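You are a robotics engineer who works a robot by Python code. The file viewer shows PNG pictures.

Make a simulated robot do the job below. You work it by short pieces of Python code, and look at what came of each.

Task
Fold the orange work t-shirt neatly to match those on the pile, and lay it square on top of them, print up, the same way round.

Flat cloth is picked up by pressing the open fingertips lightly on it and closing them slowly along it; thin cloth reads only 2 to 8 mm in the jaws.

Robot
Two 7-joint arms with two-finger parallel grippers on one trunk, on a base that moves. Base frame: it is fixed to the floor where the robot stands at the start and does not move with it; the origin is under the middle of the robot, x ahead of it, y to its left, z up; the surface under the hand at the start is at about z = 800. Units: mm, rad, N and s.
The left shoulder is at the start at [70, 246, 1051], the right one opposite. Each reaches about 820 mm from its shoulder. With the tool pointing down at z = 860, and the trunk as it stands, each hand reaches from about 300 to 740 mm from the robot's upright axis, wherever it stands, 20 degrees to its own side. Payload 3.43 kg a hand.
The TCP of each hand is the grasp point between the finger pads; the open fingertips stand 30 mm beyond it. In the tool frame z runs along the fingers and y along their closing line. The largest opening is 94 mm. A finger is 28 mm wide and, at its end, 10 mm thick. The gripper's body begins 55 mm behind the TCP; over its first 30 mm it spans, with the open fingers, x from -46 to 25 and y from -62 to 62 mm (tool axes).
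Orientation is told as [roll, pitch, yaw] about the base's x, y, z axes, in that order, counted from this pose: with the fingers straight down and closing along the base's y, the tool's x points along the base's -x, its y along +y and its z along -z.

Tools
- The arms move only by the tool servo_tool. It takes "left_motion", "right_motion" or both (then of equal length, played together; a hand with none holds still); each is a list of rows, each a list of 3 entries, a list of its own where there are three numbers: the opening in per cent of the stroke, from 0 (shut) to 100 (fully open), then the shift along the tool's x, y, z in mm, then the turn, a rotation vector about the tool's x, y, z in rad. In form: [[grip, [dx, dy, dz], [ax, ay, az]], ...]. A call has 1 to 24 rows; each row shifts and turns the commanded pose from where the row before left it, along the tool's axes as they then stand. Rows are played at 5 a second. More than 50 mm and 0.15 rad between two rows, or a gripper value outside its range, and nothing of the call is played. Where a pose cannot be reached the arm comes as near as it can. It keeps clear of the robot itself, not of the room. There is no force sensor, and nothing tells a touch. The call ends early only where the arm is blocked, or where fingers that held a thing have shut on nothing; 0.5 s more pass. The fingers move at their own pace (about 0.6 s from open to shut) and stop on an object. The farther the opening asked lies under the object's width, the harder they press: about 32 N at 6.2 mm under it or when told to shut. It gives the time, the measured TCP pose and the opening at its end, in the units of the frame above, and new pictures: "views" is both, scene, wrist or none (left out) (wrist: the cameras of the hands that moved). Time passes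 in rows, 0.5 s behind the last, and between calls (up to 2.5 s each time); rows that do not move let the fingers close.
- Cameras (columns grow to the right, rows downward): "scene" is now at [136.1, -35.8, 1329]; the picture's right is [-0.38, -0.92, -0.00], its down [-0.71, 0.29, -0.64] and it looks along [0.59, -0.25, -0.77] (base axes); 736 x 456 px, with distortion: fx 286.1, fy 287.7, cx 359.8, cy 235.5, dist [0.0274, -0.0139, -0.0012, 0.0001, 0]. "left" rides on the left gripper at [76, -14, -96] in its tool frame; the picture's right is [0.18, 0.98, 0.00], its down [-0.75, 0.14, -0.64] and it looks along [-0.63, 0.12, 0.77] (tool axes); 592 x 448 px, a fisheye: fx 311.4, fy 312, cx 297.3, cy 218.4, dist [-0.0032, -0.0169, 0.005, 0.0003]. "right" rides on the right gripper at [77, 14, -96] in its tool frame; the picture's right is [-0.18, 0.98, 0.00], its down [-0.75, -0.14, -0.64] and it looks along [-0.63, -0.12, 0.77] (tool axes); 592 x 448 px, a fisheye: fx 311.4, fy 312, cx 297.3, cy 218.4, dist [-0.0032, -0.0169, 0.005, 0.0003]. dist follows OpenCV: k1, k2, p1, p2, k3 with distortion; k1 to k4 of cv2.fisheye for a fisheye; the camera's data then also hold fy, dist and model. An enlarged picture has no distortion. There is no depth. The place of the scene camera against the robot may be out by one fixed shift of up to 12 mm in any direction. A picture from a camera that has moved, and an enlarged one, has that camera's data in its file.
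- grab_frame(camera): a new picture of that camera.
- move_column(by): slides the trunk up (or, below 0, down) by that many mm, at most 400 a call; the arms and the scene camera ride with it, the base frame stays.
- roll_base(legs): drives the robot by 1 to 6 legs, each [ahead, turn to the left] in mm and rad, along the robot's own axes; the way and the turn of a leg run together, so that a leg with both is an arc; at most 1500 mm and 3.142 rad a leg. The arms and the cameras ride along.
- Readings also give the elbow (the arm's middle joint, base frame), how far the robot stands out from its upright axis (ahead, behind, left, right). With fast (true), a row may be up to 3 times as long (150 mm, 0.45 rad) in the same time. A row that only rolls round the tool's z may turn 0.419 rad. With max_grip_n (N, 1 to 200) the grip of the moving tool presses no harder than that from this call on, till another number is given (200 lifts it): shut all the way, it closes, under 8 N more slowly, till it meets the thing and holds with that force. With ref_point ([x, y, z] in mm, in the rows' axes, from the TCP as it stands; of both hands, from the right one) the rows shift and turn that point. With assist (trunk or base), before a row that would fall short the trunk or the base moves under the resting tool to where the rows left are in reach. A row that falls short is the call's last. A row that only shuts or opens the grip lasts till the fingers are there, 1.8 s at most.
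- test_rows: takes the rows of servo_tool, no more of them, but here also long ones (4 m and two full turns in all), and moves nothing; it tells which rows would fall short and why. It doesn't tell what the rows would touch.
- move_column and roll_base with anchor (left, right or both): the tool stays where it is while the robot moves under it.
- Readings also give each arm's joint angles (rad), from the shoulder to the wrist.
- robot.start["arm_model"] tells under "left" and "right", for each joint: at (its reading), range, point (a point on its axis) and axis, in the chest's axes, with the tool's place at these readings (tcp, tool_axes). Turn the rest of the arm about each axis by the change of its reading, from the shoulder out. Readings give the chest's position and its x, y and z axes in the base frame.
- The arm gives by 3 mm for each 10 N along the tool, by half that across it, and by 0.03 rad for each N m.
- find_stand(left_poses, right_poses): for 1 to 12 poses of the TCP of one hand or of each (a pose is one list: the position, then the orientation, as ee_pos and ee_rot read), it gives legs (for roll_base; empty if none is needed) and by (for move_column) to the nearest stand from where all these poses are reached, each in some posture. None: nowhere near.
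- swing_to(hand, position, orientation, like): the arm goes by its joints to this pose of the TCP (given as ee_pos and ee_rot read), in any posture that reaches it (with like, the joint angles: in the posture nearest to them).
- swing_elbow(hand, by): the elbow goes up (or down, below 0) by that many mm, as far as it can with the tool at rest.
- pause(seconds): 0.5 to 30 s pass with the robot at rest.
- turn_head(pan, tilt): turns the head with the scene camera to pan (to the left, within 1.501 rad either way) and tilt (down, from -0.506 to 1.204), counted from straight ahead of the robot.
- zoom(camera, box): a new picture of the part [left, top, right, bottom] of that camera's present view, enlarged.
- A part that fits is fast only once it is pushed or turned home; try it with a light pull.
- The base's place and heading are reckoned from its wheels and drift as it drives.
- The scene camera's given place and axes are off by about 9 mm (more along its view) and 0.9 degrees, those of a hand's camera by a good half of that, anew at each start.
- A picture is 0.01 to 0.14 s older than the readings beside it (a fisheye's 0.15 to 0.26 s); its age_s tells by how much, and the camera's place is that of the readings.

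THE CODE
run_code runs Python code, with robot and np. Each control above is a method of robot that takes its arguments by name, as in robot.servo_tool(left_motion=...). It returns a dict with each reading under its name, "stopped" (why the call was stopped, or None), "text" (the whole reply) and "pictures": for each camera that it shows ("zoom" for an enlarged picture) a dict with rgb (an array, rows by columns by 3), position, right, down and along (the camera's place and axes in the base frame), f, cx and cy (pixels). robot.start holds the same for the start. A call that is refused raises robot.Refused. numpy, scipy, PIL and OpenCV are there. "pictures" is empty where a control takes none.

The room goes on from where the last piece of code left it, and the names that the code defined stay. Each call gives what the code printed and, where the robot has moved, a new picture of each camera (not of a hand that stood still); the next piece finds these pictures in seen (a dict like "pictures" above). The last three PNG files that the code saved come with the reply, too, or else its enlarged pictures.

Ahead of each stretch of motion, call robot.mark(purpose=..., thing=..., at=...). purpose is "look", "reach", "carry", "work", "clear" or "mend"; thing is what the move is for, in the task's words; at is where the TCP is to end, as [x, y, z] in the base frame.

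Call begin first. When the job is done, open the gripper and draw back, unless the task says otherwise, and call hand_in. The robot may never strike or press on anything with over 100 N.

Request:
begin()

```text
The code runs in /workdir/runs/start0.
clock: 0.0
left_ee_pos: [574.4, 75.3, 1126.7]
left_ee_rot: [-0.002, 0.0, 0.0]
left_opening: 94.0
left_joint angles: [2.492, -0.154, 0.358, 0.833, 0.578, -2.025, 1.042]
left_elbow: [264.0, 192.0, 1261.0]
right_ee_pos: [360.0, -376.2, 1125.8]
right_ee_rot: [-0.002, -0.004, 0.0]
right_opening: 94.0
right_joint angles: [2.96, 1.295, 0.843, 1.901, 0.232, -2.847, 1.887]
right_elbow: [107.0, -519.0, 1146.0]
trunk travel left (down, up): [-631.0, 209.0]
robot x, y, heading: [1.0, -0.5, 0.001]
stands out: [630.0, 270.0, 310.0, 590.0]
chest position: [0.1, -0.2, 1051.3]
chest axes: [[1.0, 0.0, -0.0001], [0.0, 1.0, 0.0002], [0.0001, -0.0002, 1.0]]
head pan, tilt: [-0.393, 0.873]
at 0 s; pictures: scene, right, left
```

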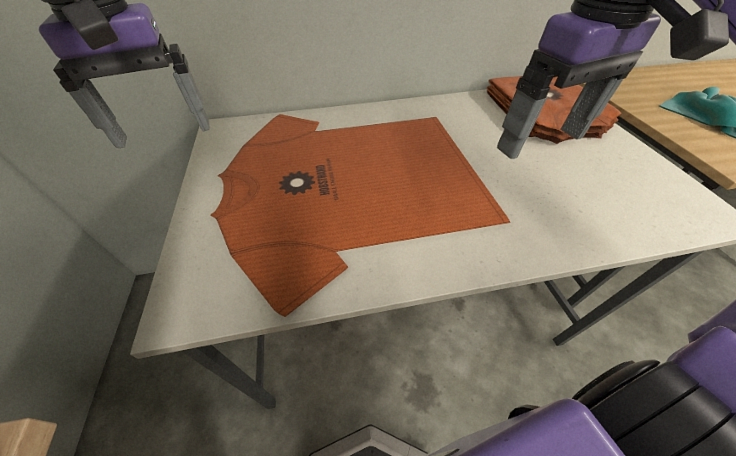

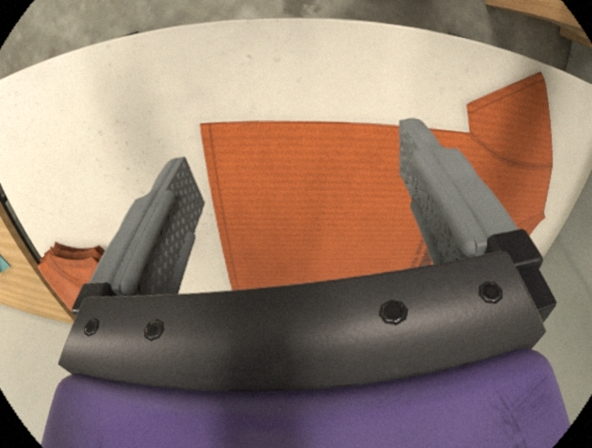

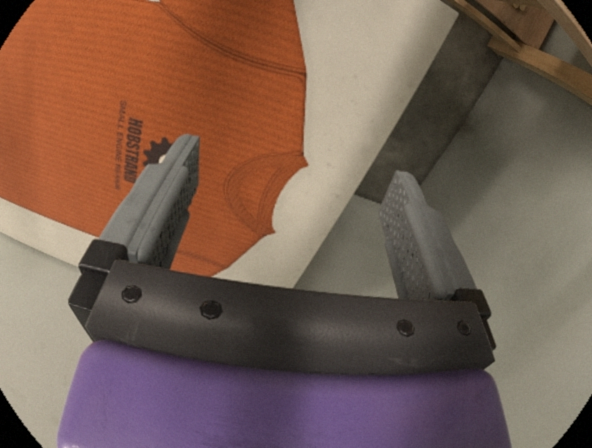

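```python
import json
print(robot.start.keys())
for k,v in robot.start['pictures'].items():
    print(k,{a:(b if a!='rgb' else b.shape) for a,b in v.items()})
print(robot.start['arm_model'])
r=robot.zoom(camera='scene',box=[470,50,640,160])
r=robot.zoom(camera='scene',box=[190,90,540,330])
r=robot.zoom(camera='right',box=[0,200,150,330])
```

```text
dict_keys(['stopped', 'text', 'clock', 'left_ee_pos', 'left_ee_rot', 'left_opening', 'left_joint angles', 'left_elbow', 'right_ee_pos', 'right_ee_rot', 'right_opening', 'right_joint angles', 'right_elbow', 'trunk travel left (down, up)', 'robot x, y, heading', 'stands out', 'chest position', 'chest axes', 'head pan, tilt', 'pictures', 'arm_model'])
scene {'position': array([ 136.1,  -35.8, 1329. ]), 'right': array([-3.827e-01, -9.239e-01, -1.000e-04]), 'down': array([-0.7074,  0.2931, -0.6432]), 'along': array([ 0.5942, -0.2461, -0.7657]), 'f': 286.1, 'cx': 359.8, 'cy': 235.5, 'fy': 287.7, 'dist': array([ 0.0274, -0.0139, -0.0012,  0.0001,  0.    ]), 'model': 'radial', 'age_s': 0.043, 'rgb': (456, 736, 3)}
right {'position': array([ 282.9, -362. , 1222.6]), 'right': array([ 1.841e-01,  9.830e-01, -9.000e-04]), 'down': array([ 0.7522, -0.1402,  0.6438]), 'along': array([ 0.6327, -0.1192, -0.7652]), 'f': 311.4, 'cx': 297.3, 'cy': 218.4, 'fy': 312.0, 'dist': array([-0.0032, -0.0169,  0.005 ,  0.0003]), 'model': 'fisheye', 'age_s': 0.212, 'rgb': (448, 592, 3)}
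left {'position': array([ 498. ,   60.7, 1223.1]), 'right': array([-1.841e-01,  9.829e-01, -4.000e-04]), 'down': array([0.7547, 0.1416, 0.6407]), 'along': array([ 0.6297,  0.1177, -0.7678]), 'f': 311.4, 'cx': 297.3, 'cy': 218.4, 'fy': 312.0, 'dist': array([-0.0032, -0.0169,  0.005 ,  0.0003]), 'model': 'fisheye', 'age_s': 0.227, 'rgb': (448, 592, 3)}
{'left': {'at': [2.49198, -0.15289, 0.35709, 0.83322, 0.57823, -2.02476, 1.04283], 'range': [[-1.15192, 2.96706], [-0.40143, 2.56563], [-2.56563, 2.56563], [0.03491, 2.51327], [-2.86234, 2.86234], [-2.86234, 2.86234], [-3.00197, 3.00197]], 'point': [[69.9, 177.3, 0.0], [69.9, 246.5, 0.0], [121.8, 233.2, 68.4], [264.1, 192.1, 209.9], [362.6, 157.4, 247.7], [574.2, 75.9, 265.6], [574.1, 75.8, 210.6]], 'axis': [[0.0, -1.0, 0.0002], [-0.7963, 0.0001, 0.6048], [-0.5978, 0.1522, -0.7871], [0.3647, 0.926, -0.0979], [-0.9304, 0.3581, -0.0786], [-0.7477, -0.4357, 0.5011], [0.0006, 0.0013, 1.0]], 'slides': [False, False, False, False, False, False, False], 'tcp': [574.1, 75.7, 75.6], 'tool_axes': [[-1.0, -0.0001, 0.0006], [-0.0001, 1.0, -0.0013], [-0.0006, -0.0013, -1.0]]}, 'right': {'at': [2.95955, 1.29573, 0.84352, 1.89997, 0.23283, -2.84716, 1.88653], 'range': [[-1.15192, 2.96706], [-0.40143, 2.56563], [-2.56563, 2.56563], [0.03491, 2.51327], [-2.86234, 2.86234], [-2.86234, 2.86234], [-3.00197, 3.00197]], 'point': [[69.9, -176.9, 0.1], [69.9, -246.1, 0.1], [74.1, -329.7, 23.3], [107.3, -518.7, 94.9], [193.9, -489.9, 158.2], [359.1, -375.5, 264.8], [359.2, -375.6, 209.8]], 'axis': [[0.0, -1.0, 0.0002], [0.9835, 0.0, -0.1809], [0.0491, -0.9624, 0.2673], [-0.6189, 0.1807, 0.7644], [0.726, 0.5031, 0.4688], [0.8247, 0.2682, -0.498], [0.0032, -0.0018, -1.0]], 'slides': [False, False, False, False, False, False, False], 'tcp': [359.7, -375.8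, 74.8], 'tool_axes': [[-1.0, -0.0003, -0.0032], [-0.0002, 1.0, -0.0018], [0.0032, -0.0018, -1.0]]}}
at 0 s; pictures: 002_zoom.png, 003_zoom.png, 004_zoom.png
```

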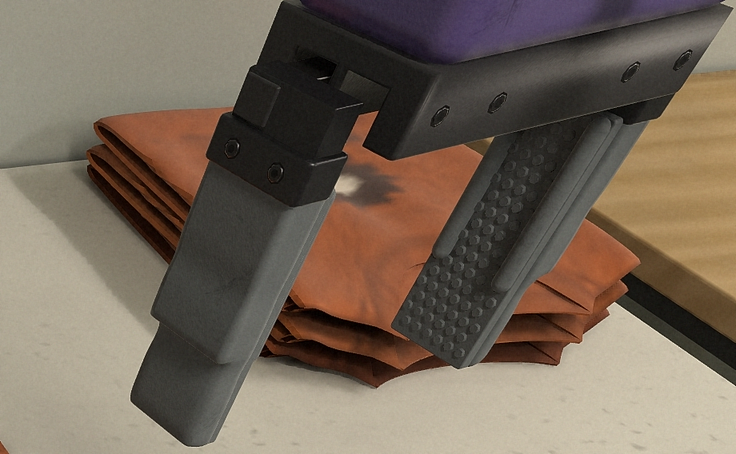

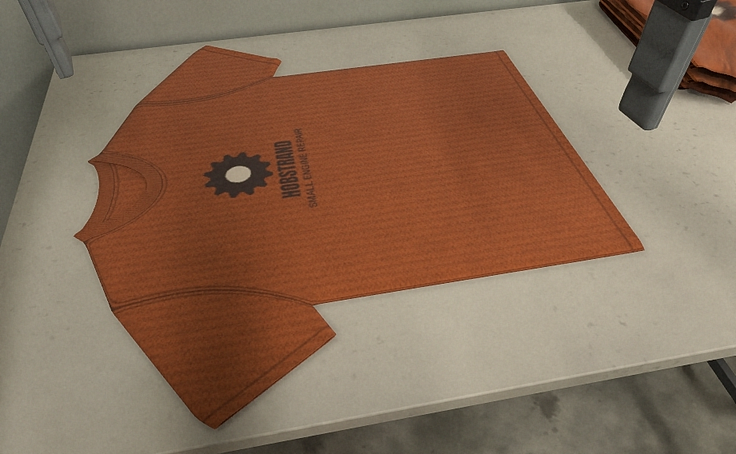

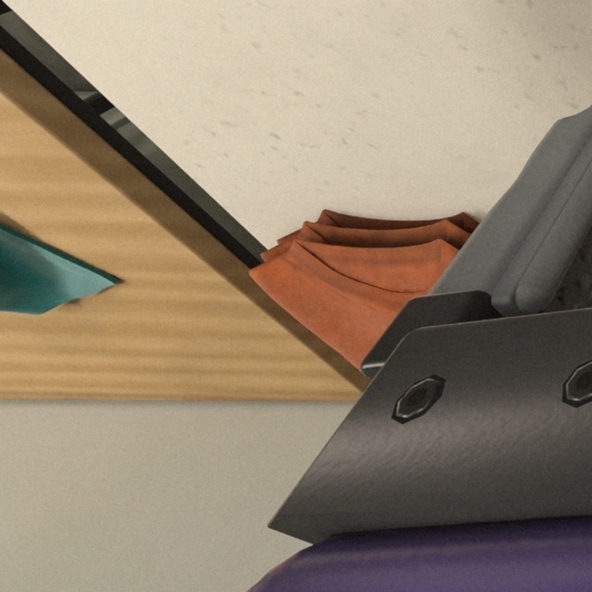

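```python
import cv2, numpy as np
from PIL import Image, ImageDraw
from scipy.spatial.transform import Rotation as Rot
def K_of(p): return np.array([[p['f'],0,p['cx']],[0,p.get('fy',p['f']),p['cy']],[0,0,1.]])
def Rc(p): return np.array([p['right'],p['down'],p['along']],float)
def ray(p,uv):
    uv=np.array(uv,float).reshape(-1,1,2)
    m=p.get('model'); d=p.get('dist')
    if m=='fisheye': n=cv2.fisheye.undistortPoints(uv,K_of(p),np.array(d,float))
    elif d is not None and np.any(d): n=cv2.undistortPoints(uv,K_of(p),np.array(d,float))
    else: n=cv2.undistortPoints(uv,K_of(p),None)
    n=n.reshape(-1,2); v=np.c_[n,np.ones(len(n))]@Rc(p)
    return v/np.linalg.norm(v,axis=1,keepdims=True)
def onz(p,uv,z=800):
    v=ray(p,uv); o=np.array(p['position'],float)
    return o+v*((z-o[2])/v[:,2])[:,None]
def proj(p,P):
    P=np.array(P,float).reshape(-1,3); c=(P-np.array(p['position']))@Rc(p).T
    m=p.get('model'); d=p.get('dist'); fx=p['f']; fy=p.get('fy',fx)
    if m=='fisheye':
        r=np.hypot(c[:,0],c[:,1]); th=np.arctan2(r,c[:,2])
        td=th*(1+d[0]*th**2+d[1]*th**4+d[2]*th**6+d[3]*th**8); s=td/np.maximum(r,1e-9)
        x=c[:,0]*s; y=c[:,1]*s
        bad=th>1.5
    else:
        zz=np.maximum(c[:,2],1e-6); x=c[:,0]/zz; y=c[:,1]/zz; r2=x*x+y*y
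        bad=(c[:,2]<=0)|(r2>3.2)
        if d is not None and np.any(d):
            k=1+d[0]*r2+d[1]*r2*r2+d[4]*r2**3
            x,y=x*k+2*d[2]*x*y+d[3]*(r2+2*x*x), y*k+d[2]*(r2+2*y*y)+2*d[3]*x*y
    uv=np.c_[fx*x+p['cx'],fy*y+p['cy']]; uv[bad]=-1000
    return uv
def topview(p,xr,yr,z=800,s=1.0,name=None,grid=100):
    # up = +x, left=+y
    H=int((xr[1]-xr[0])*s); W=int((yr[1]-yr[0])*s)
    jj,ii=np.meshgrid(np.arange(W),np.arange(H))
    P=np.c_[xr[1]-ii.ravel()/s,yr[1]-jj.ravel()/s,np.full(H*W,z)]
    uv=proj(p,P).astype(np.float32)
    im=cv2.remap(np.ascontiguousarray(p['rgb']),uv[:,0].reshape(H,W),uv[:,1].reshape(H,W),cv2.INTER_CUBIC)
    if name:
        I=Image.fromarray(im.copy()); D=ImageDraw.Draw(I,'RGBA')
        for x in range(int(np.ceil(xr[0]/grid)*grid),int(xr[1])+1,grid):
            D.line([(0,(xr[1]-x)*s),(W,(xr[1]-x)*s)],fill=(0,255,255,70)); D.text((2,(xr[1]-x)*s),str(x),fill=(0,0,255,255))
        for y in range(int(np.ceil(yr[0]/grid)*grid),int(yr[1])+1,grid):
            D.line([((yr[1]-y)*s,0),((yr[1]-y)*s,H)],fill=(0,255,255,70)); D.text(((yr[1]-y)*s+2,2),str(y),fill=(0,0,255,255))
        I.save(name)
    return im
def tri(obs):
    A=np.zeros((3,3));b=np.zeros(3)
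    for p,uv in obs:
        v=ray(p,uv)[0]; M=np.eye(3)-np.outer(v,v); A+=M; b+=M@np.array(p['position'])
    X=np.linalg.solve(A,b)
    return X,[float(np.linalg.norm(np.cross(ray(p,uv)[0],X-np.array(p['position'])))) for p,uv in obs]
S0=robot.start['pictures']
topview(S0['scene'],(150,1100),(-1200,300),800,0.8,'top_scene.png')
topview(S0['right'],(150,1100),(-1200,300),800,0.8,'top_right.png')
topview(S0['left'],(150,1100),(-1200,300),800,0.8,'top_left.png')
```

```text
at 0 s; pictures: top_scene.png, top_right.png, top_left.png
```

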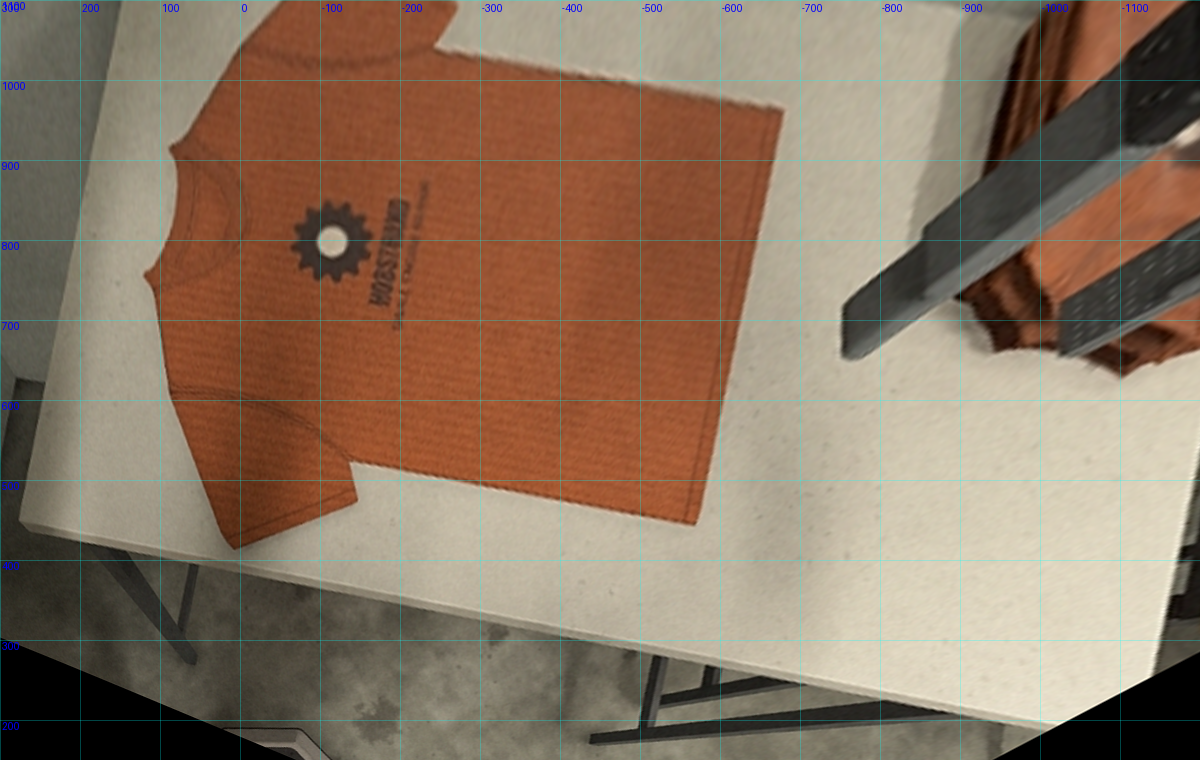

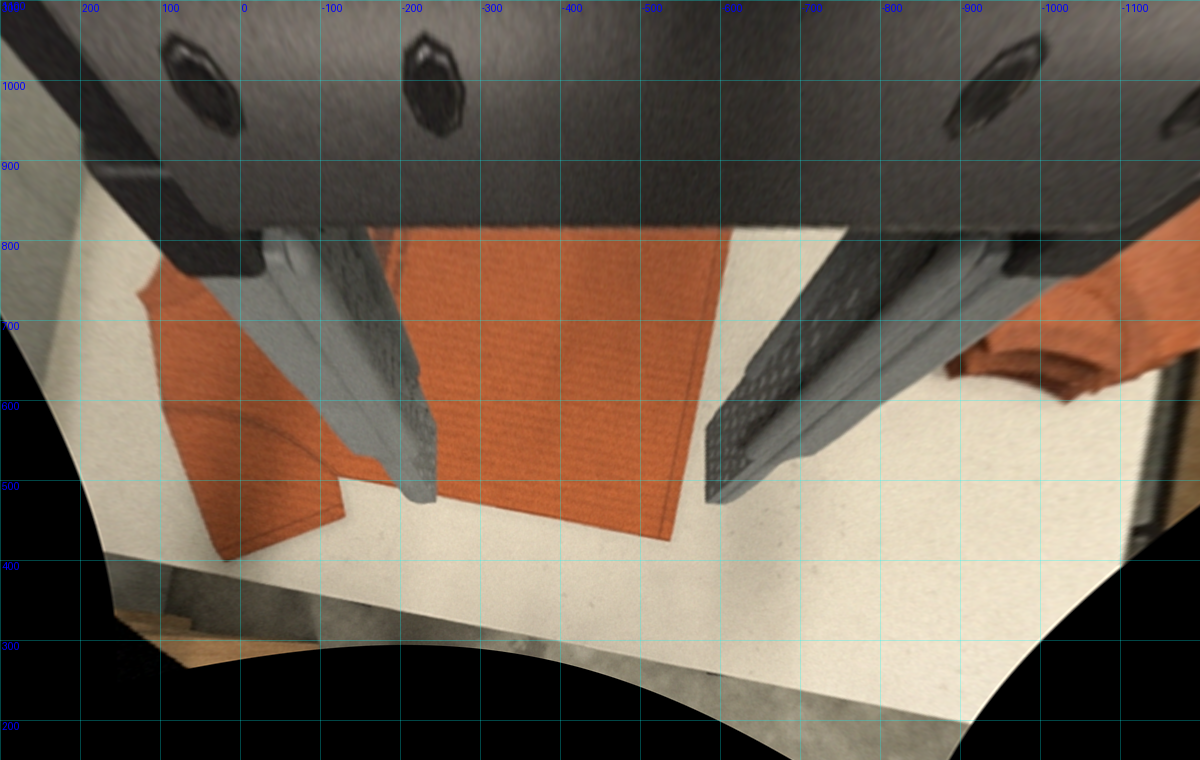

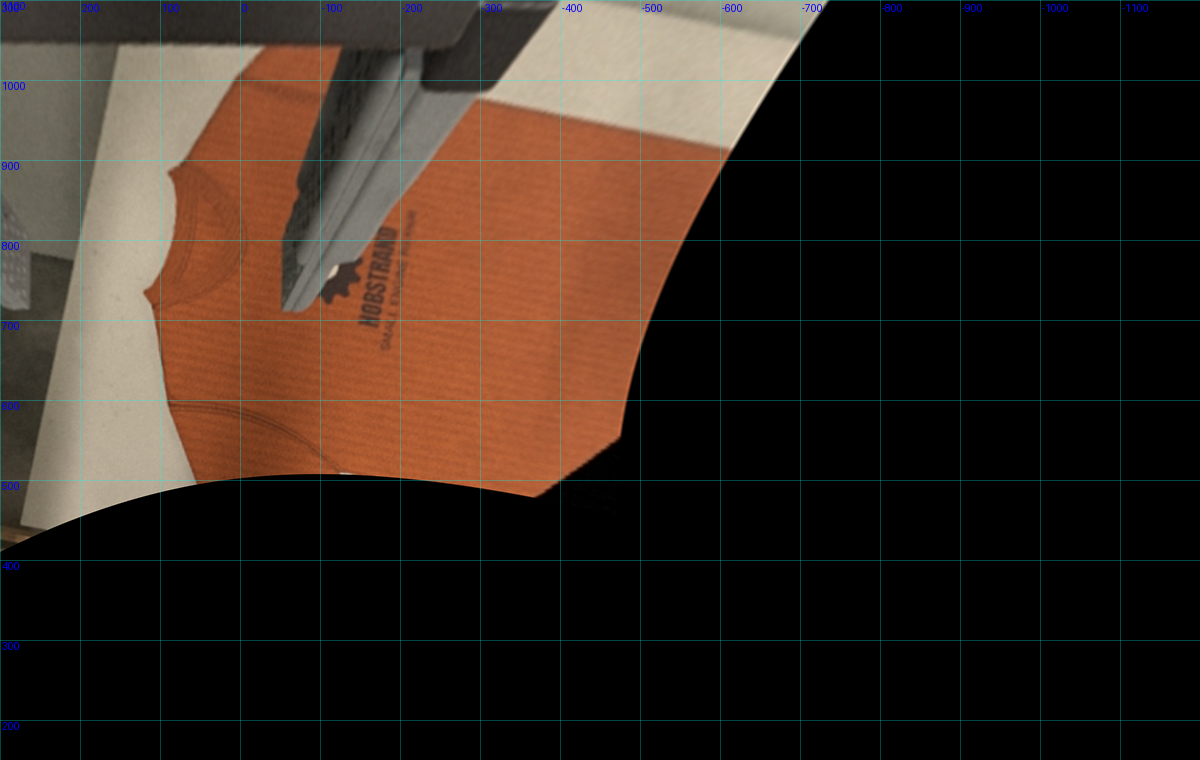

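```python
z1=robot.zoom(camera='left',box=[210,130,330,250])
z2=robot.zoom(camera='scene',box=[240,245,363,321])
z3=robot.zoom(camera='scene',box=[515,85,638,161])
print({a:(b if a!='rgb' else b.shape) for a,b in z3['pictures']['zoom'].items()})
```

```text
{'position': array([ 136.1,  -35.8, 1329. ]), 'right': array([-3.827e-01, -9.239e-01, -1.000e-04]), 'down': array([-0.7074,  0.2931, -0.6432]), 'along': array([ 0.5942, -0.2461, -0.7657]), 'f': 1734.8, 'cx': -928.4, 'cy': 895.4, 'age_s': 0.043, 'rgb': (454, 736, 3)}
at 0 s; pictures: 005_zoom.png, 006_zoom.png, 007_zoom.png
```

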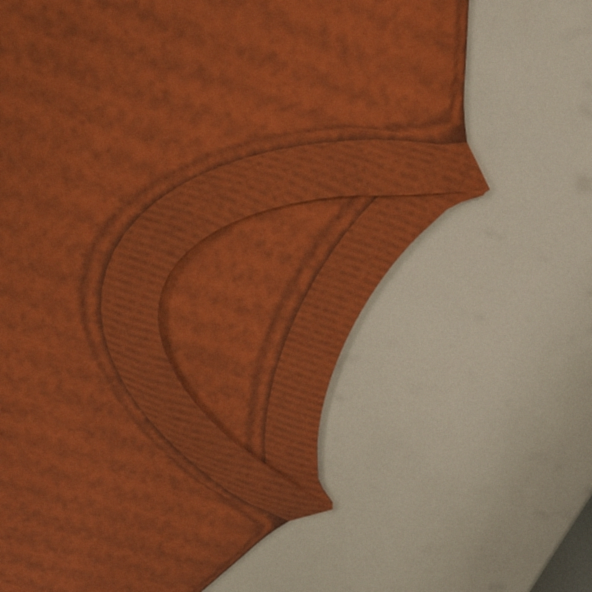

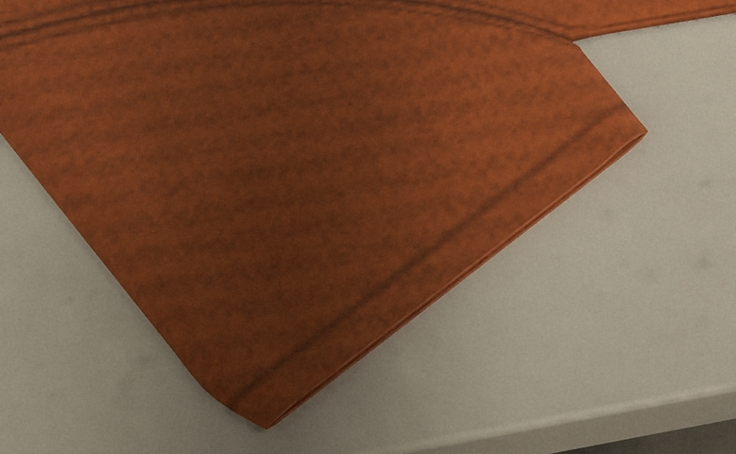

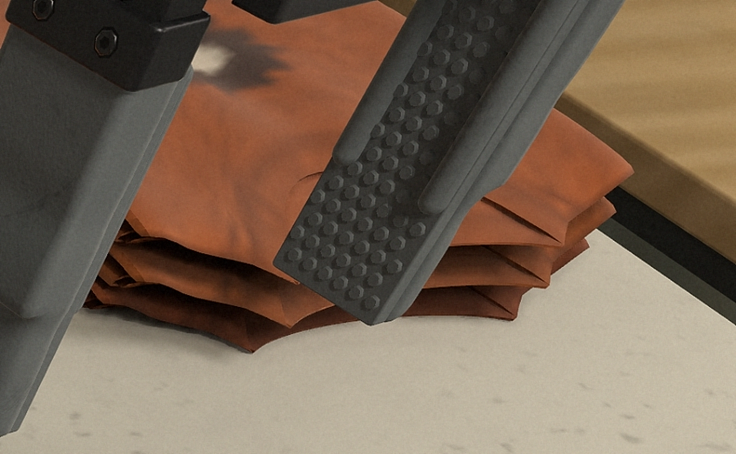

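```python
sc=S0['scene']
print('floor pts',onz(sc,[(558,342),(272,405),(574,304),(262,390),(137,277)],0).round())
for z in (200,300,400): print('base front',z,onz(sc,[(371,425),(312,452),(430,450)],z).round())
def crop(p,c,h=12,s=8):
    im=p['rgb']; M=np.array([[s,0,-(c[0]-h)*s],[0,s,-(c[1]-h)*s]],float)
    o=cv2.warpAffine(np.ascontiguousarray(im),M,(2*h*s,2*h*s),flags=cv2.INTER_CUBIC)
    cv2.drawMarker(o,(h*s,h*s),(0,255,255),cv2.MARKER_CROSS,14,1)
    return o
F={'hemN':{'scene':(510,222.5),'right':(200.5,123.5)},
 'armN':{'scene':(338,250.5),'right':(470.5,133)},
 'slvNlo':{'scene':(348,266.5),'right':(467,103)},
 'slvNup':{'scene':(285.5,316.5),'right':(542,72)},
 'colN':{'scene':(210.5,215),'right':(545,219),'left':(309,166)},
 'colF':{'scene':(217.5,175),'left':(275,232.5)},
 'shN':{'scene':(232,255),'left':(306,75),'right':(552,165)},
 'tabL':{'scene':(131,353),'left':(462,4)}}
tiles=[]
for n,d in F.items():
    row=[crop(S0[c],d[c]) if c in d else np.zeros((192,192,3),np.uint8) for c in ('scene','right','left')]
    tiles.append(np.vstack(row))
    X,e=tri([(S0[c],d[c]) for c in d]); print(n,X.round(1),np.round(e,1))
Image.fromarray(np.hstack(tiles)).save('feat.png')
```

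```text
floor pts [[  232. -1060.     0.]
 [  482.   205.     0.]
 [  344. -1283.     0.]
 [  552.   232.     0.]
 [ 1356.   751.     0.]]
base front 200 [[ 247. -122.  200.]
 [ 254.   78.  200.]
 [ 116. -267.  200.]]
base front 300 [[ 237. -114.  300.]
 [ 243.   68.  300.]
 [ 118. -246.  300.]]
base front 400 [[ 227. -106.  400.]
 [ 233.   58.  400.]
 [ 120. -226.  400.]]
hemN [ 407.9 -512.3  855.4] [2. 2.]
armN [ 494.  -135.7  833.5] [4.7 4.7]
slvNlo [ 448.3 -142.5  829. ] [6.4 6.4]
slvNup [395.5   3.3 824.8] [3.8 3.8]
colN [727.7 117.8 816.7] [6.1 4.7 3.7]
colF [847.6  83.3 844.2] [5.2 5.2]
shN [589.6  86.7 810.9] [6.3 4.5 7.3]
tabL [434.5 260.3 828.2] [1.6 1.6]
at 0 s; pictures: feat.png
```

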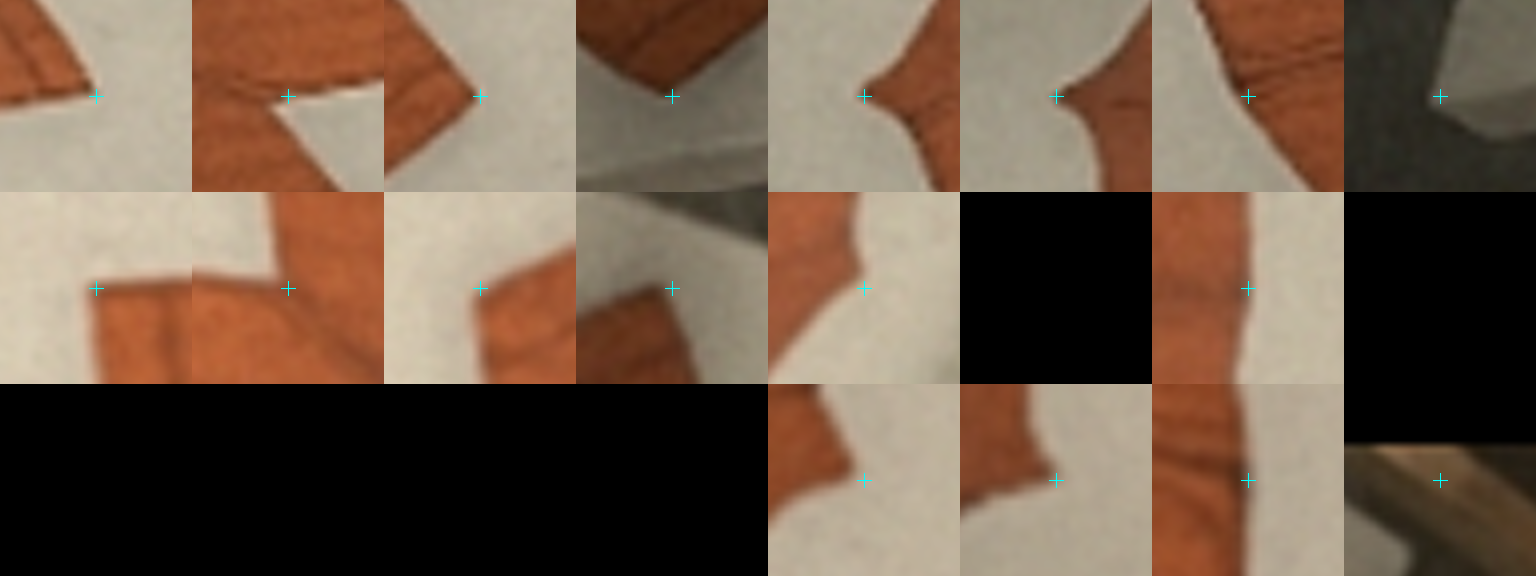

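```python
R0=np.diag([-1.,1.,-1.])
def Rtool(rpy): return Rot.from_euler('xyz',rpy).as_matrix()@R0
def rpy_of(R): return Rot.from_matrix(R@R0.T).as_euler('xyz')
def pose(r,h): return np.array(r[h+'_ee_pos'],float),Rtool(r[h+'_ee_rot'])
def tipcorners(r,h):
    p,R=pose(r,h); o=r[h+'_opening']/2
    return np.array([p+R@np.array([x,s*(o+t),30]) for s in(-1,1) for (x,t) in((-14,0),(14,0),(14,10),(-14,10))])
def overlay(p,polys,name=None,col=(0,255,0)):
    I=Image.fromarray(np.array(p['rgb'])); D=ImageDraw.Draw(I)
    for P in polys:
        uv=proj(p,P); D.line([tuple(a) for a in np.vstack([uv,uv[:1]])],fill=col)
    if name: I.save(name)
    return np.array(I)
st=robot.start
ZL=robot.zoom(camera='scene',box=[100,90,223,166])['pictures']['zoom']
ZR=robot.zoom(camera='scene',box=[485,95,608,171])['pictures']['zoom']
tl=tipcorners(st,'left');tr=tipcorners(st,'right')
overlay(ZL,[tl[:4],tl[4:]],'a.png');overlay(ZR,[tr[:4],tr[4:]],'b.png')
WR=robot.zoom(camera='right',box=[140,90,460,250])['pictures']['zoom']
WL=robot.zoom(camera='left',box=[140,100,460,260])['pictures']['zoom']
Image.fromarray(np.vstack([overlay(WR,[tr[:4],tr[4:]]),overlay(WL,[tl[:4],tl[4:]])])).save('c.png')
```

```text
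at 0 s; pictures: a.png, b.png, c.png
```

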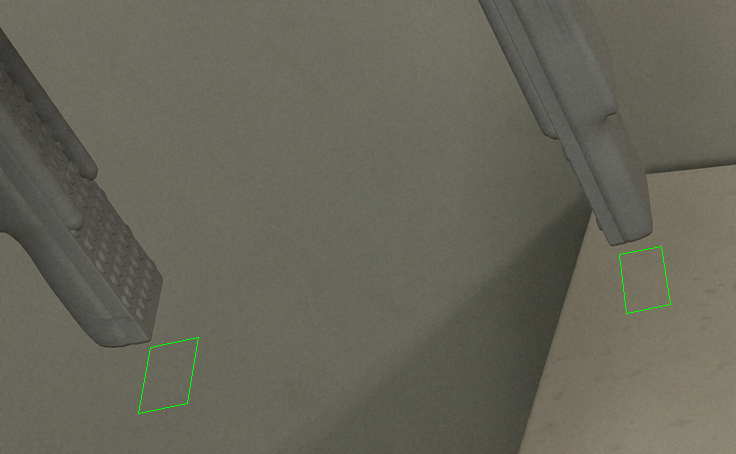

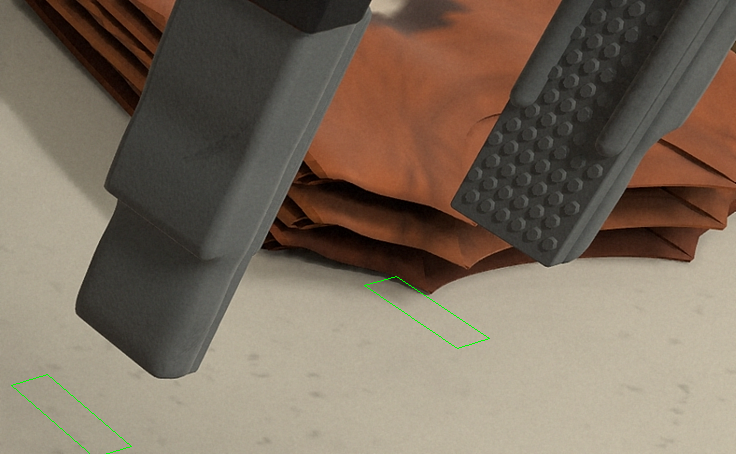

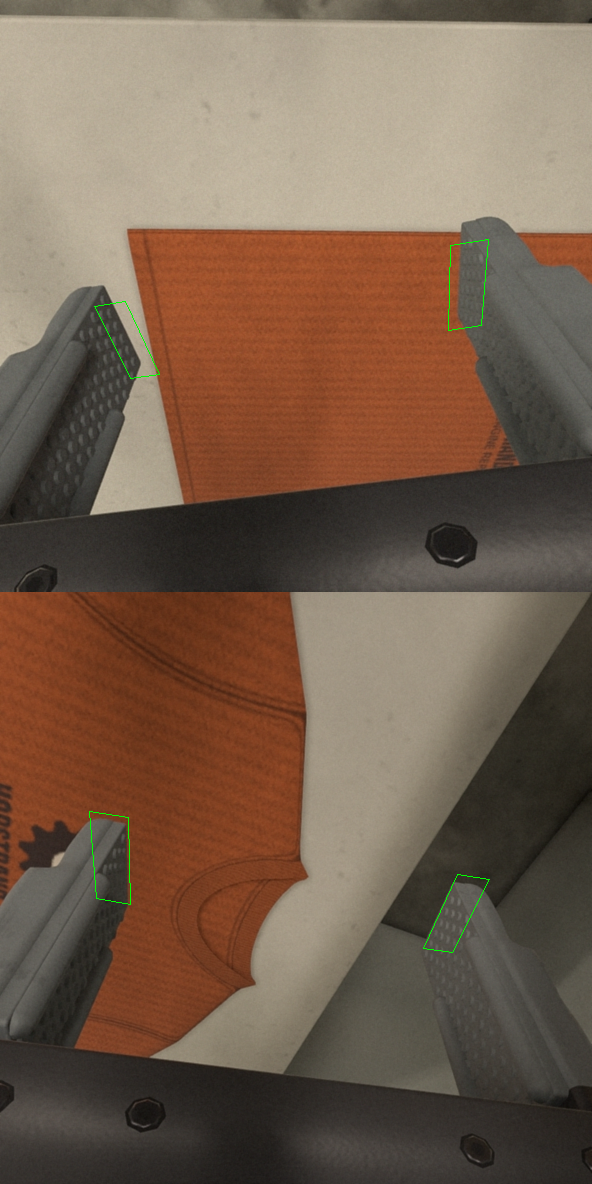

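```python
from scipy.optimize import least_squares
CAL={'scene':np.zeros(6),'left':np.zeros(6),'right':np.zeros(6)}
def fix(p,cam,c=None):
    c=CAL[cam] if c is None else c
    q=dict(p); R=Rc(p)
    q['position']=np.array(p['position'])+c[:3]@R
    R2=Rot.from_rotvec(c[3:6]).as_matrix().T@R
    q['right'],q['down'],q['along']=R2
    return q
def tp(r,h,x,s,t=0):
    p,R=pose(r,h); return p+R@np.array([x,s*(r[h+'_opening']/2+t),30])
KNOWN=[('scene',ZL,(151,341),tp(st,'left',14,1),4),('scene',ZL,(162,278),tp(st,'left',-14,1),4),('scene',ZL,(611,245),tp(st,'left',14,-1),4),
('scene',ZR,(194,372),tp(st,'right',14,1),6),('scene',ZR,(451,206),tp(st,'right',-14,-1),6),('scene',ZR,(548,266),tp(st,'right',14,-1),6),
('right',WR,(104,286),tp(st,'right',14,-1),3),('right',WR,(140,368),tp(st,'right',-14,-1),3),('right',WR,(462,223),tp(st,'right',14,1),3),('right',WR,(458,316),tp(st,'right',-14,1),3),
('left',WL,(126,230),tp(st,'left',14,-1),3),('left',WL,(128,313),tp(st,'left',-14,-1),4),('left',WL,(458,290),tp(st,'left',14,1),3),('left',WL,(424,358),tp(st,'left',-14,1),3)]
F={'hemN':{'scene':(510,222.7),'right':(199.3,123.3)},
 'armN':{'scene':(335.7,251.5),'right':(469.3,131.7)},
 'slvNlo':{'scene':(347.6,266.5),'right':(466,103.5)},
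 'slvNup':{'scene':(285.2,316.5),'right':(540.5,71.3)},
 'colN':{'scene':(210.2,215),'right':(545,217.3),'left':(307.8,165.3)},
 'colF':{'scene':(217.5,175),'left':(275,232.5)},
 'shN':{'scene':(231,255),'left':(305.8,74),'right':(552,166)}}
OBS=[(n,c,S0[c],uv,0.6 if n!='shN' else 1.5) for n,d in F.items() for c,uv in d.items()]
def fit():
    names=sorted({o[0] for o in OBS})
    x0=np.r_[np.zeros(18),805,np.concatenate([onz(*[(o[2],o[3]) for o in OBS if o[0]==n][0],805)[0,:2] for n in names])]
    def res(x):
        C={'scene':x[:6],'left':x[6:12],'right':x[12:18]}; r=[]
        r+=list(x[:6]/np.array([9,9,12,.011,.011,.011])); r+=list(x[6:12]/np.array([3,3,4,.006,.006,.006])); r+=list(x[12:18]/np.array([3,3,4,.006,.006,.006]))
        for c,p,uv,P,s in KNOWN: r+=list((proj(fix(p,c,C[c]),P)[0]-uv)/s)
        for n,c,p,uv,s in OBS:
            i=19+2*names.index(n); r+=list((proj(fix(p,c,C[c]),[x[i],x[i+1],x[18]])[0]-uv)/s)
        return np.array(r)
    s=least_squares(res,x0,x_scale=np.r_[[5,5,5,.01,.01,.01]*3,np.ones(len(x0)-18)*5])
    x=s.x; cov=np.linalg.inv(s.jac.T@s.jac)
    CAL.update({'scene':x[:6],'left':x[6:12],'right':x[12:18]})
    print({k:v.round(4) for k,v in CAL.items()}); print('z',x[18],'+-',cov[18,18]**.5,'cost',s.cost,len(s.fun))
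    return {n:x[19+2*i:21+2*i].round(1) for i,n in enumerate(names)},s
np.set_printoptions(suppress=True,linewidth=150)
pts,s=fit(); print(pts); print(s.fun.round(1))
topview(fix(S0['scene'],'scene'),(100,1250),(-1250,350),s.x[18],0.8,'top_scene.png')
```

```text
{'scene': array([-1.1332,  5.5019, 17.0615, -0.013 , -0.0097,  0.0037]), 'left': array([ 0.1388, -1.5129,  0.5207, -0.0021,  0.0012, -0.0018]), 'right': array([ 1.422 ,  1.8147, 12.3951, -0.002 ,  0.0014,  0.0011])}
z 800.4887258439023 +- 3.393306622835813 cost 15.084426360760844 78
{'armN': array([ 510.3, -125.5]), 'colF': array([885.1,  92.2]), 'colN': array([735.1, 122.3]), 'hemN': array([ 431. , -533.6]), 'shN': array([593.8,  90.1]), 'slvNlo': array([ 462. , -135.6]), 'slvNup': array([405.6,  12.2])}
[-0.1  0.6  1.4 -1.2 -0.9  0.3  0.  -0.5  0.1 -0.4  0.2 -0.3  0.5  0.6  3.1 -0.3  0.2  0.2  0.2  0.1  0.4 -0.7 -0.9  0.5  1.3 -0.1 -1.  -0.4 -0.4
  0.4  0.1 -0.1  1.  -0.5 -0.5 -0.1 -0.4  0.6  0.2 -0.2  0.2  0.6 -0.1 -1.2 -0.3  0.7 -0.4 -0.3 -0.3 -0.3  0.4  0.1  0.3  0.2  0.6  1.1  0.2  0.8
 -0.2 -0.1 -0.2 -0.1  0.1 -0.6  0.  -0.4  0.2 -0.   0.1  0.3 -0.   0.2 -0.2 -0.7 -0.1  0.   0.2 -0.7]
at 0 s; pictures: top_scene.png
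```

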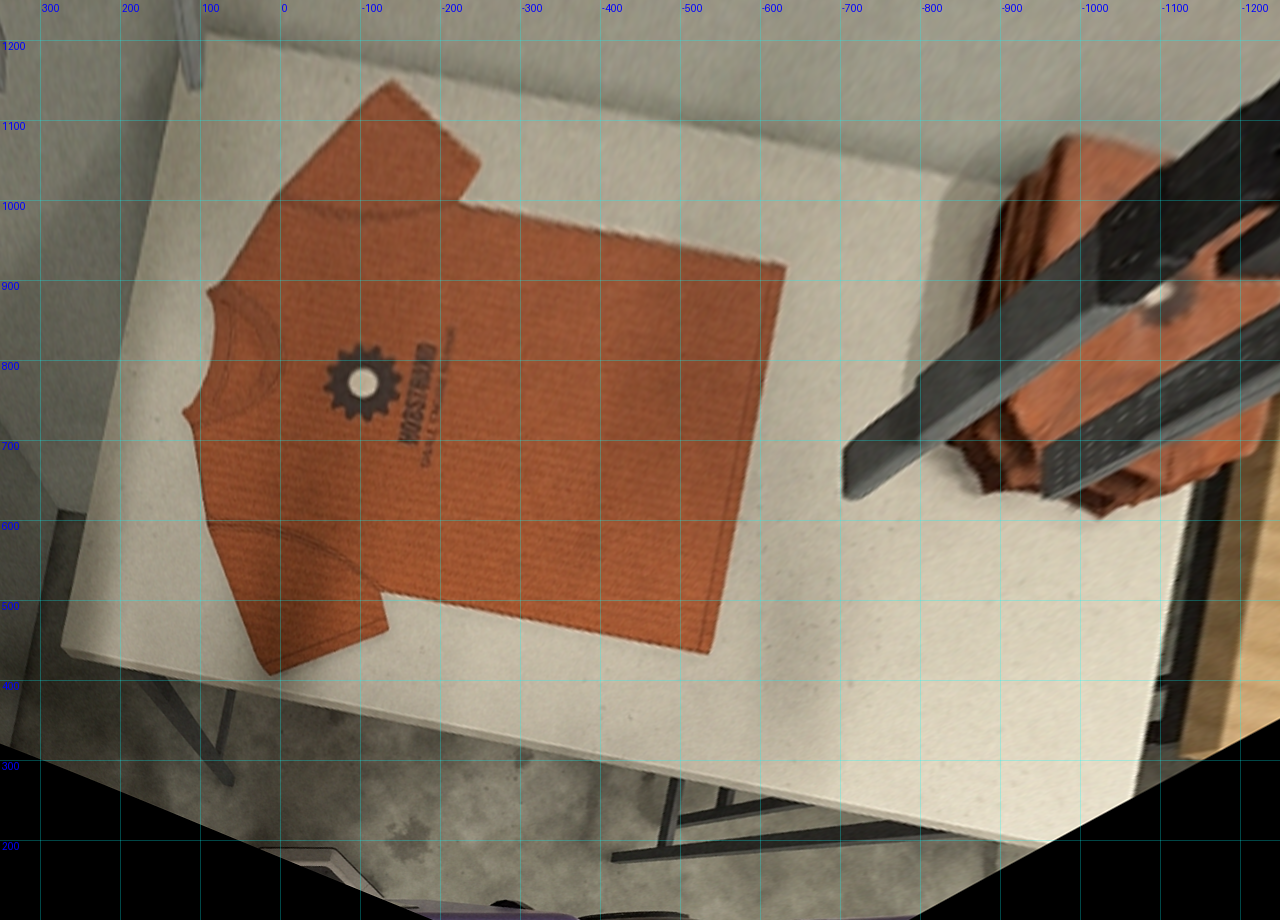

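```python
robot.mark(purpose='look',thing='room between robot and table')
r=robot.turn_head(pan=-0.15,tilt=1.204)
print(r['text'])
HD=r['pictures']['scene']
print({a:(b if a!='rgb' else b.shape) for a,b in HD.items()})
```

```text
clock: 1.2
left_ee_pos: [574.4, 75.3, 1126.7]
left_ee_rot: [-0.002, 0.0, 0.0]
left_opening: 94.0
left_joint angles: [2.492, -0.154, 0.358, 0.833, 0.578, -2.025, 1.042]
left_elbow: [264.0, 192.0, 1261.0]
right_ee_pos: [360.0, -376.2, 1125.8]
right_ee_rot: [-0.002, -0.004, 0.0]
right_opening: 94.0
right_joint angles: [2.96, 1.295, 0.843, 1.901, 0.232, -2.847, 1.887]
right_elbow: [107.0, -519.0, 1146.0]
trunk travel left (down, up): [-631.0, 209.0]
robot x, y, heading: [1.0, -0.5, 0.001]
stands out: [630.0, 270.0, 310.0, 590.0]
chest position: [0.1, -0.2, 1051.3]
chest axes: [[1.0, 0.0, -0.0001], [0.0, 1.0, 0.0002], [0.0001, -0.0002, 1.0]]
head pan, tilt: [-0.15, 1.199]
{'position': array([ 114.5,  -10. , 1303. ]), 'right': array([-0.1503, -0.9886, -0.0002]), 'down': array([-0.9208,  0.14  , -0.3639]), 'along': array([ 0.3598, -0.0546, -0.9314]), 'f': 286.1, 'cx': 359.8, 'cy': 235.5, 'fy': 287.7, 'dist': array([ 0.0274, -0.0139, -0.0012,  0.0001,  0.    ]), 'model': 'radial', 'age_s': 0.032, 'rgb': (456, 736, 3)}
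at 1 s; pictures: scene
```

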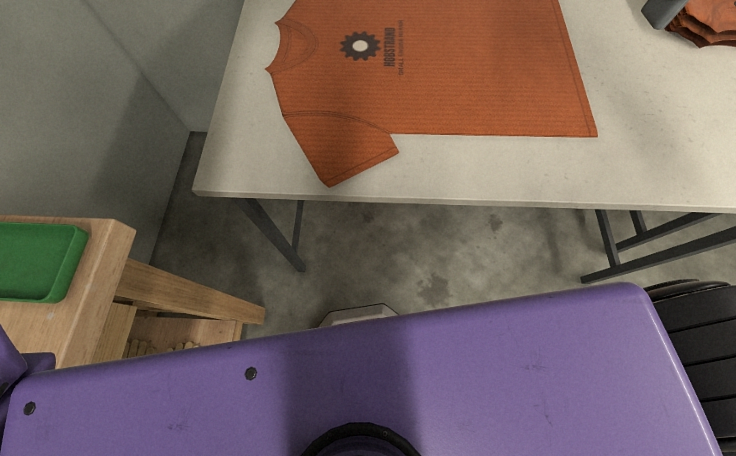

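```python
h=fix(HD,'scene')
for z in (1100,1130,1160,900,800): print(z,onz(h,[(400,315),(640,285),(15,378)],z).round().tolist())
print('foot R',onz(h,[(583,280)],0).round(),'foot L',onz(h,[(303,270)],0).round())
for z in (750,800,900): print('bench',z,onz(h,[(135,230),(115,218),(0,215),(88,362)],z).round().tolist())
print('bench foot',onz(h,[(263,315)],0).round())
for z in (150,250,350): print('base',z,onz(h,[(385,304),(329,312),(399,314),(319,326)],z).round().tolist())
TH=np.radians(-10.6)
print('table edge',onz(h,[(192,191),(590,203),(730,207)],800).round())
topview(h,(-100,900),(-1200,700),800,0.65,'top_scene.png')
```

```text
1100 [[129.0, -34.0, 1100.0], [124.0, -188.0, 1100.0], [128.0, 196.0, 1100.0]]
1130 [[127.0, -30.0, 1130.0], [123.0, -159.0, 1130.0], [126.0, 162.0, 1130.0]]
1160 [[125.0, -26.0, 1160.0], [121.0, -130.0, 1160.0], [124.0, 129.0, 1160.0]]
900 [[143.0, -62.0, 900.0], [133.0, -382.0, 900.0], [141.0, 417.0, 900.0]]
800 [[150.0, -76.0, 800.0], [138.0, -478.0, 800.0], [148.0, 527.0, 800.0]]
foot R [[  233. -1018.     0.]] foot L [[469. 215.   0.]]
bench 750 [[396.0, 410.0, 750.0], [429.0, 454.0, 750.0], [473.0, 693.0, 750.0], [159.0, 461.0, 750.0]]
bench 800 [[370.0, 371.0, 800.0], [400.0, 411.0, 800.0], [440.0, 628.0, 800.0], [155.0, 417.0, 800.0]]
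bench 900 [[318.0, 293.0, 900.0], [341.0, 324.0, 900.0], [373.0, 496.0, 900.0], [147.0, 329.0, 900.0]]
bench foot [[297. 403.   0.]]
base 150 [[245.0, -116.0, 150.0], [248.0, 103.0, 150.0], [200.0, -162.0, 150.0], [203.0, 146.0, 150.0]]
base 250 [[233.0, -106.0, 250.0], [236.0, 93.0, 250.0], [193.0, -148.0, 250.0], [195.0, 132.0, 250.0]]
base 350 [[222.0, -97.0, 350.0], [225.0, 83.0, 350.0], [185.0, -135.0, 350.0], [188.0, 119.0, 350.0]]
table edge [[ 436.  273.  800.]
 [ 294. -462.  800.]
 [ 246. -712.  800.]]
at 1 s; pictures: top_scene.png
```

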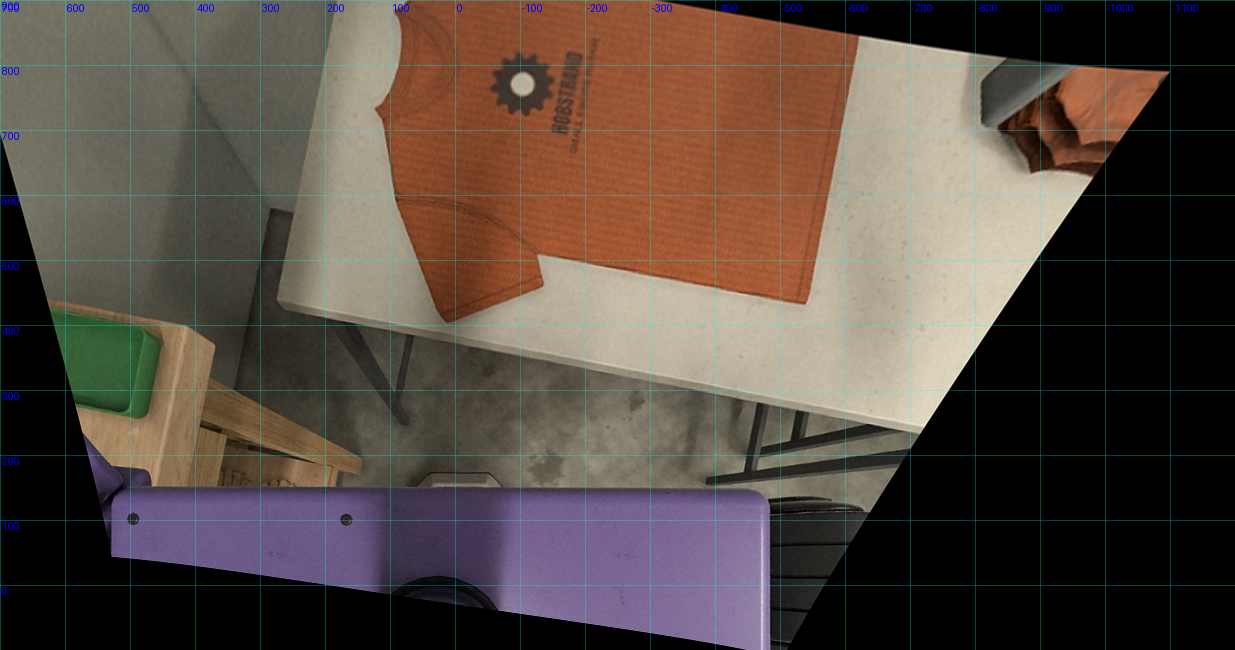

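```python
TH=np.radians(-10.8); O=np.array([438.,274.,0])
U=np.array([np.cos(TH),np.sin(TH),0]); V=np.array([-np.sin(TH),np.cos(TH),0]); Z=np.array([0,0,1.])
def T2B(u,v,z): return O+u*U+v*V+z*Z
def B2T(P):
    P=np.array(P,float); return np.stack([(P-O)@U,(P-O)@V,P[...,2]],-1)
def tview(p,ur,vr,z=800,s=1.0,name=None,grid=50):
    H=int((ur[1]-ur[0])*s); W=int((vr[1]-vr[0])*s)
    jj,ii=np.meshgrid(np.arange(W),np.arange(H))
    P=O+np.outer(ur[1]-ii.ravel()/s,U)+np.outer(vr[1]-jj.ravel()/s,V)+z*Z
    uv=proj(p,P).astype(np.float32)
    im=cv2.remap(np.ascontiguousarray(p['rgb']),uv[:,0].reshape(H,W),uv[:,1].reshape(H,W),cv2.INTER_CUBIC)
    I=Image.fromarray(im.copy()); D=ImageDraw.Draw(I,'RGBA')
    for x in range(int(np.ceil(ur[0]/grid)*grid),int(ur[1])+1,grid):
        D.line([(0,(ur[1]-x)*s),(W,(ur[1]-x)*s)],fill=(0,255,255,60)); D.text((2,(ur[1]-x)*s),str(x),fill=(0,0,255,255))
    for y in range(int(np.ceil(vr[0]/grid)*grid),int(vr[1])+1,grid):
        D.line([((vr[1]-y)*s,0),((vr[1]-y)*s,H)],fill=(0,255,255,60)); D.text(((vr[1]-y)*s+2,2),str(y),fill=(0,0,255,255))
    if name: I.save(name)
    return np.array(I)
PZ=robot.zoom(camera='right',box=[20,225,120,325])['pictures']['zoom']
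Image.fromarray(PZ['rgb']).save('a.png')
Image.fromarray(z3['pictures']['zoom']['rgb']).save('b.png')
Image.fromarray(np.hstack([tview(fix(S0['scene'],'scene'),(330,830),(-1380,-980),z,1.2) for z in (803,865)]+[tview(fix(S0['right'],'right'),(330,830),(-1380,-980),865,1.2)])).save('c.png')
```

```text
at 1 s; pictures: a.png, b.png, c.png
```

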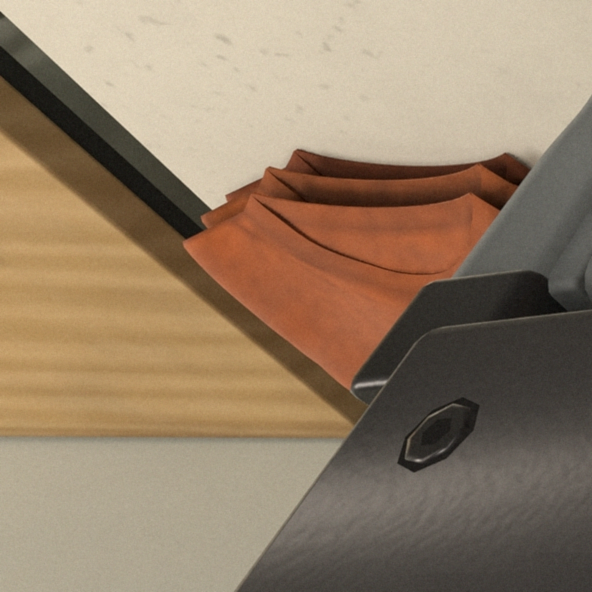

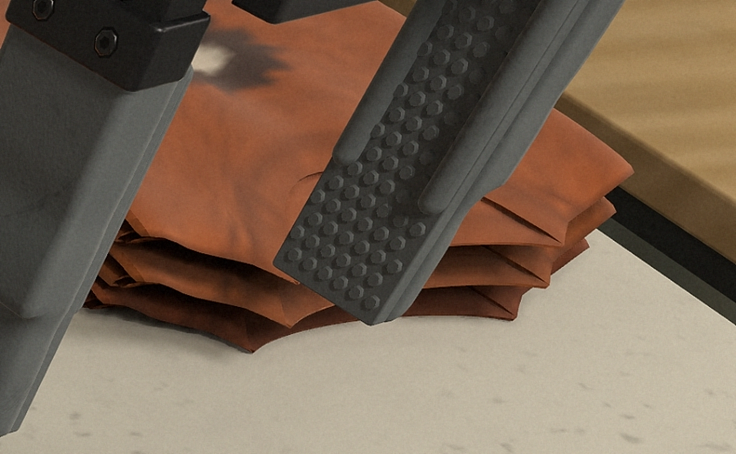

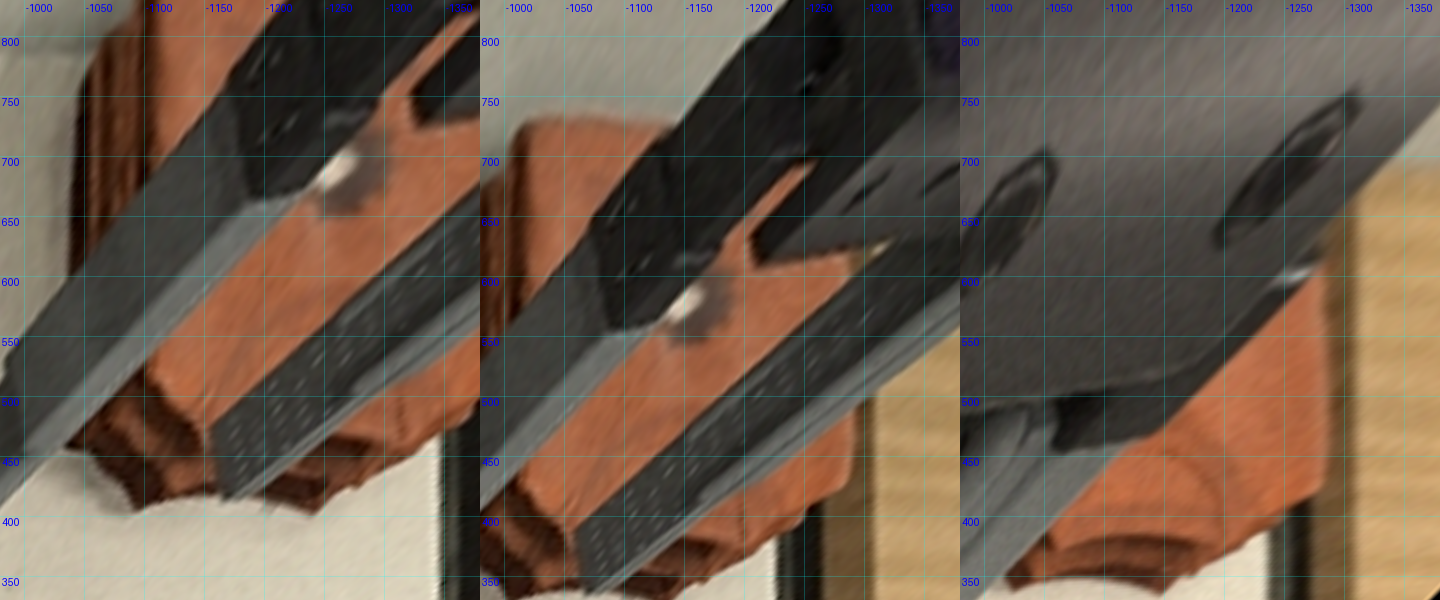

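```python
a=fix(z3['pictures']['zoom'],'scene'); b=fix(PZ,'right')
for n,ua,ub in [('top nearR',(634,172),(184,243)),('top colR',(564,244),(253,194)),('mid colR',(549,286),(268,167)),('bot colR',(515,319),(299,149)),('bot colL',(252,352),(507,153)),('mid colL',(290,326),(478,165)),('mid nearR',(616,210),(201,218))]:
    X,e=tri([(a,ua),(b,ub)]); print(n,B2T(X).round(),np.round(e,1))
s0=fix(S0['scene'],'scene')
for z in (845,855,865): print(z,B2T(onz(a,[(634,172),(564,244),(205,58),(126,218)],z)).round().tolist(),B2T(onz(s0,[(488.5,80.5),(520,76)],z)).round().tolist())
print('shirt',{n:B2T(np.r_[p,802]).round().tolist() for n,p in pts.items()})
print('hemF,armF,slvF up, lo,shF,gear',B2T(onz(s0,[(436.5,117),(317,130.5),(279,114),(319.5,122),(245,143),(297,182)],802)).round().tolist())
Image.fromarray(np.array(tview(s0,(-20,800),(-900,20),802,1.2))).save('c.png')
```

```text
top nearR [  406. -1257.   877.] [2.1 2.1]
top colR [  372. -1197.   866.] [1.8 1.8]
mid colR [  373. -1208.   842.] [1.9 1.9]
bot colR [  373. -1201.   825.] [2.3 2.3]
bot colL [  388. -1075.   815.] [1.2 1.2]
mid colL [  382. -1082.   832.] [1.1 1.1]
mid nearR [  408. -1266.   855.] [1.9 1.9]
845 [[451.0, -1323.0, 845.0], [399.0, -1238.0, 845.0], [612.0, -1185.0, 845.0], [467.0, -1043.0, 845.0]] [[760.0, -1039.0, 845.0], [767.0, -1168.0, 845.0]]
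855 [[437.0, -1303.0, 855.0], [385.0, -1219.0, 855.0], [594.0, -1167.0, 855.0], [452.0, -1028.0, 855.0]] [[738.0, -1024.0, 855.0], [745.0, -1151.0, 855.0]]
865 [[422.0, -1282.0, 865.0], [372.0, -1201.0, 865.0], [576.0, -1149.0, 865.0], [437.0, -1014.0, 865.0]] [[717.0, -1010.0, 865.0], [724.0, -1134.0, 865.0]]
shirt {'armN': [146.0, -379.0, 802.0], 'colF': [473.0, -95.0, 802.0], 'colN': [320.0, -93.0, 802.0], 'hemN': [144.0, -795.0, 802.0], 'shN': [187.0, -151.0, 802.0], 'slvNlo': [100.0, -398.0, 802.0], 'slvNup': [17.0, -263.0, 802.0]}
hemF,armF,slvF up, lo,shF,gear [[634.0, -800.0, 802.0], [640.0, -390.0, 802.0], [773.0, -272.0, 802.0], [690.0, -404.0, 802.0], [616.0, -163.0, 802.0], [397.0, -310.0, 802.0]]
at 1 s; pictures: c.png
```

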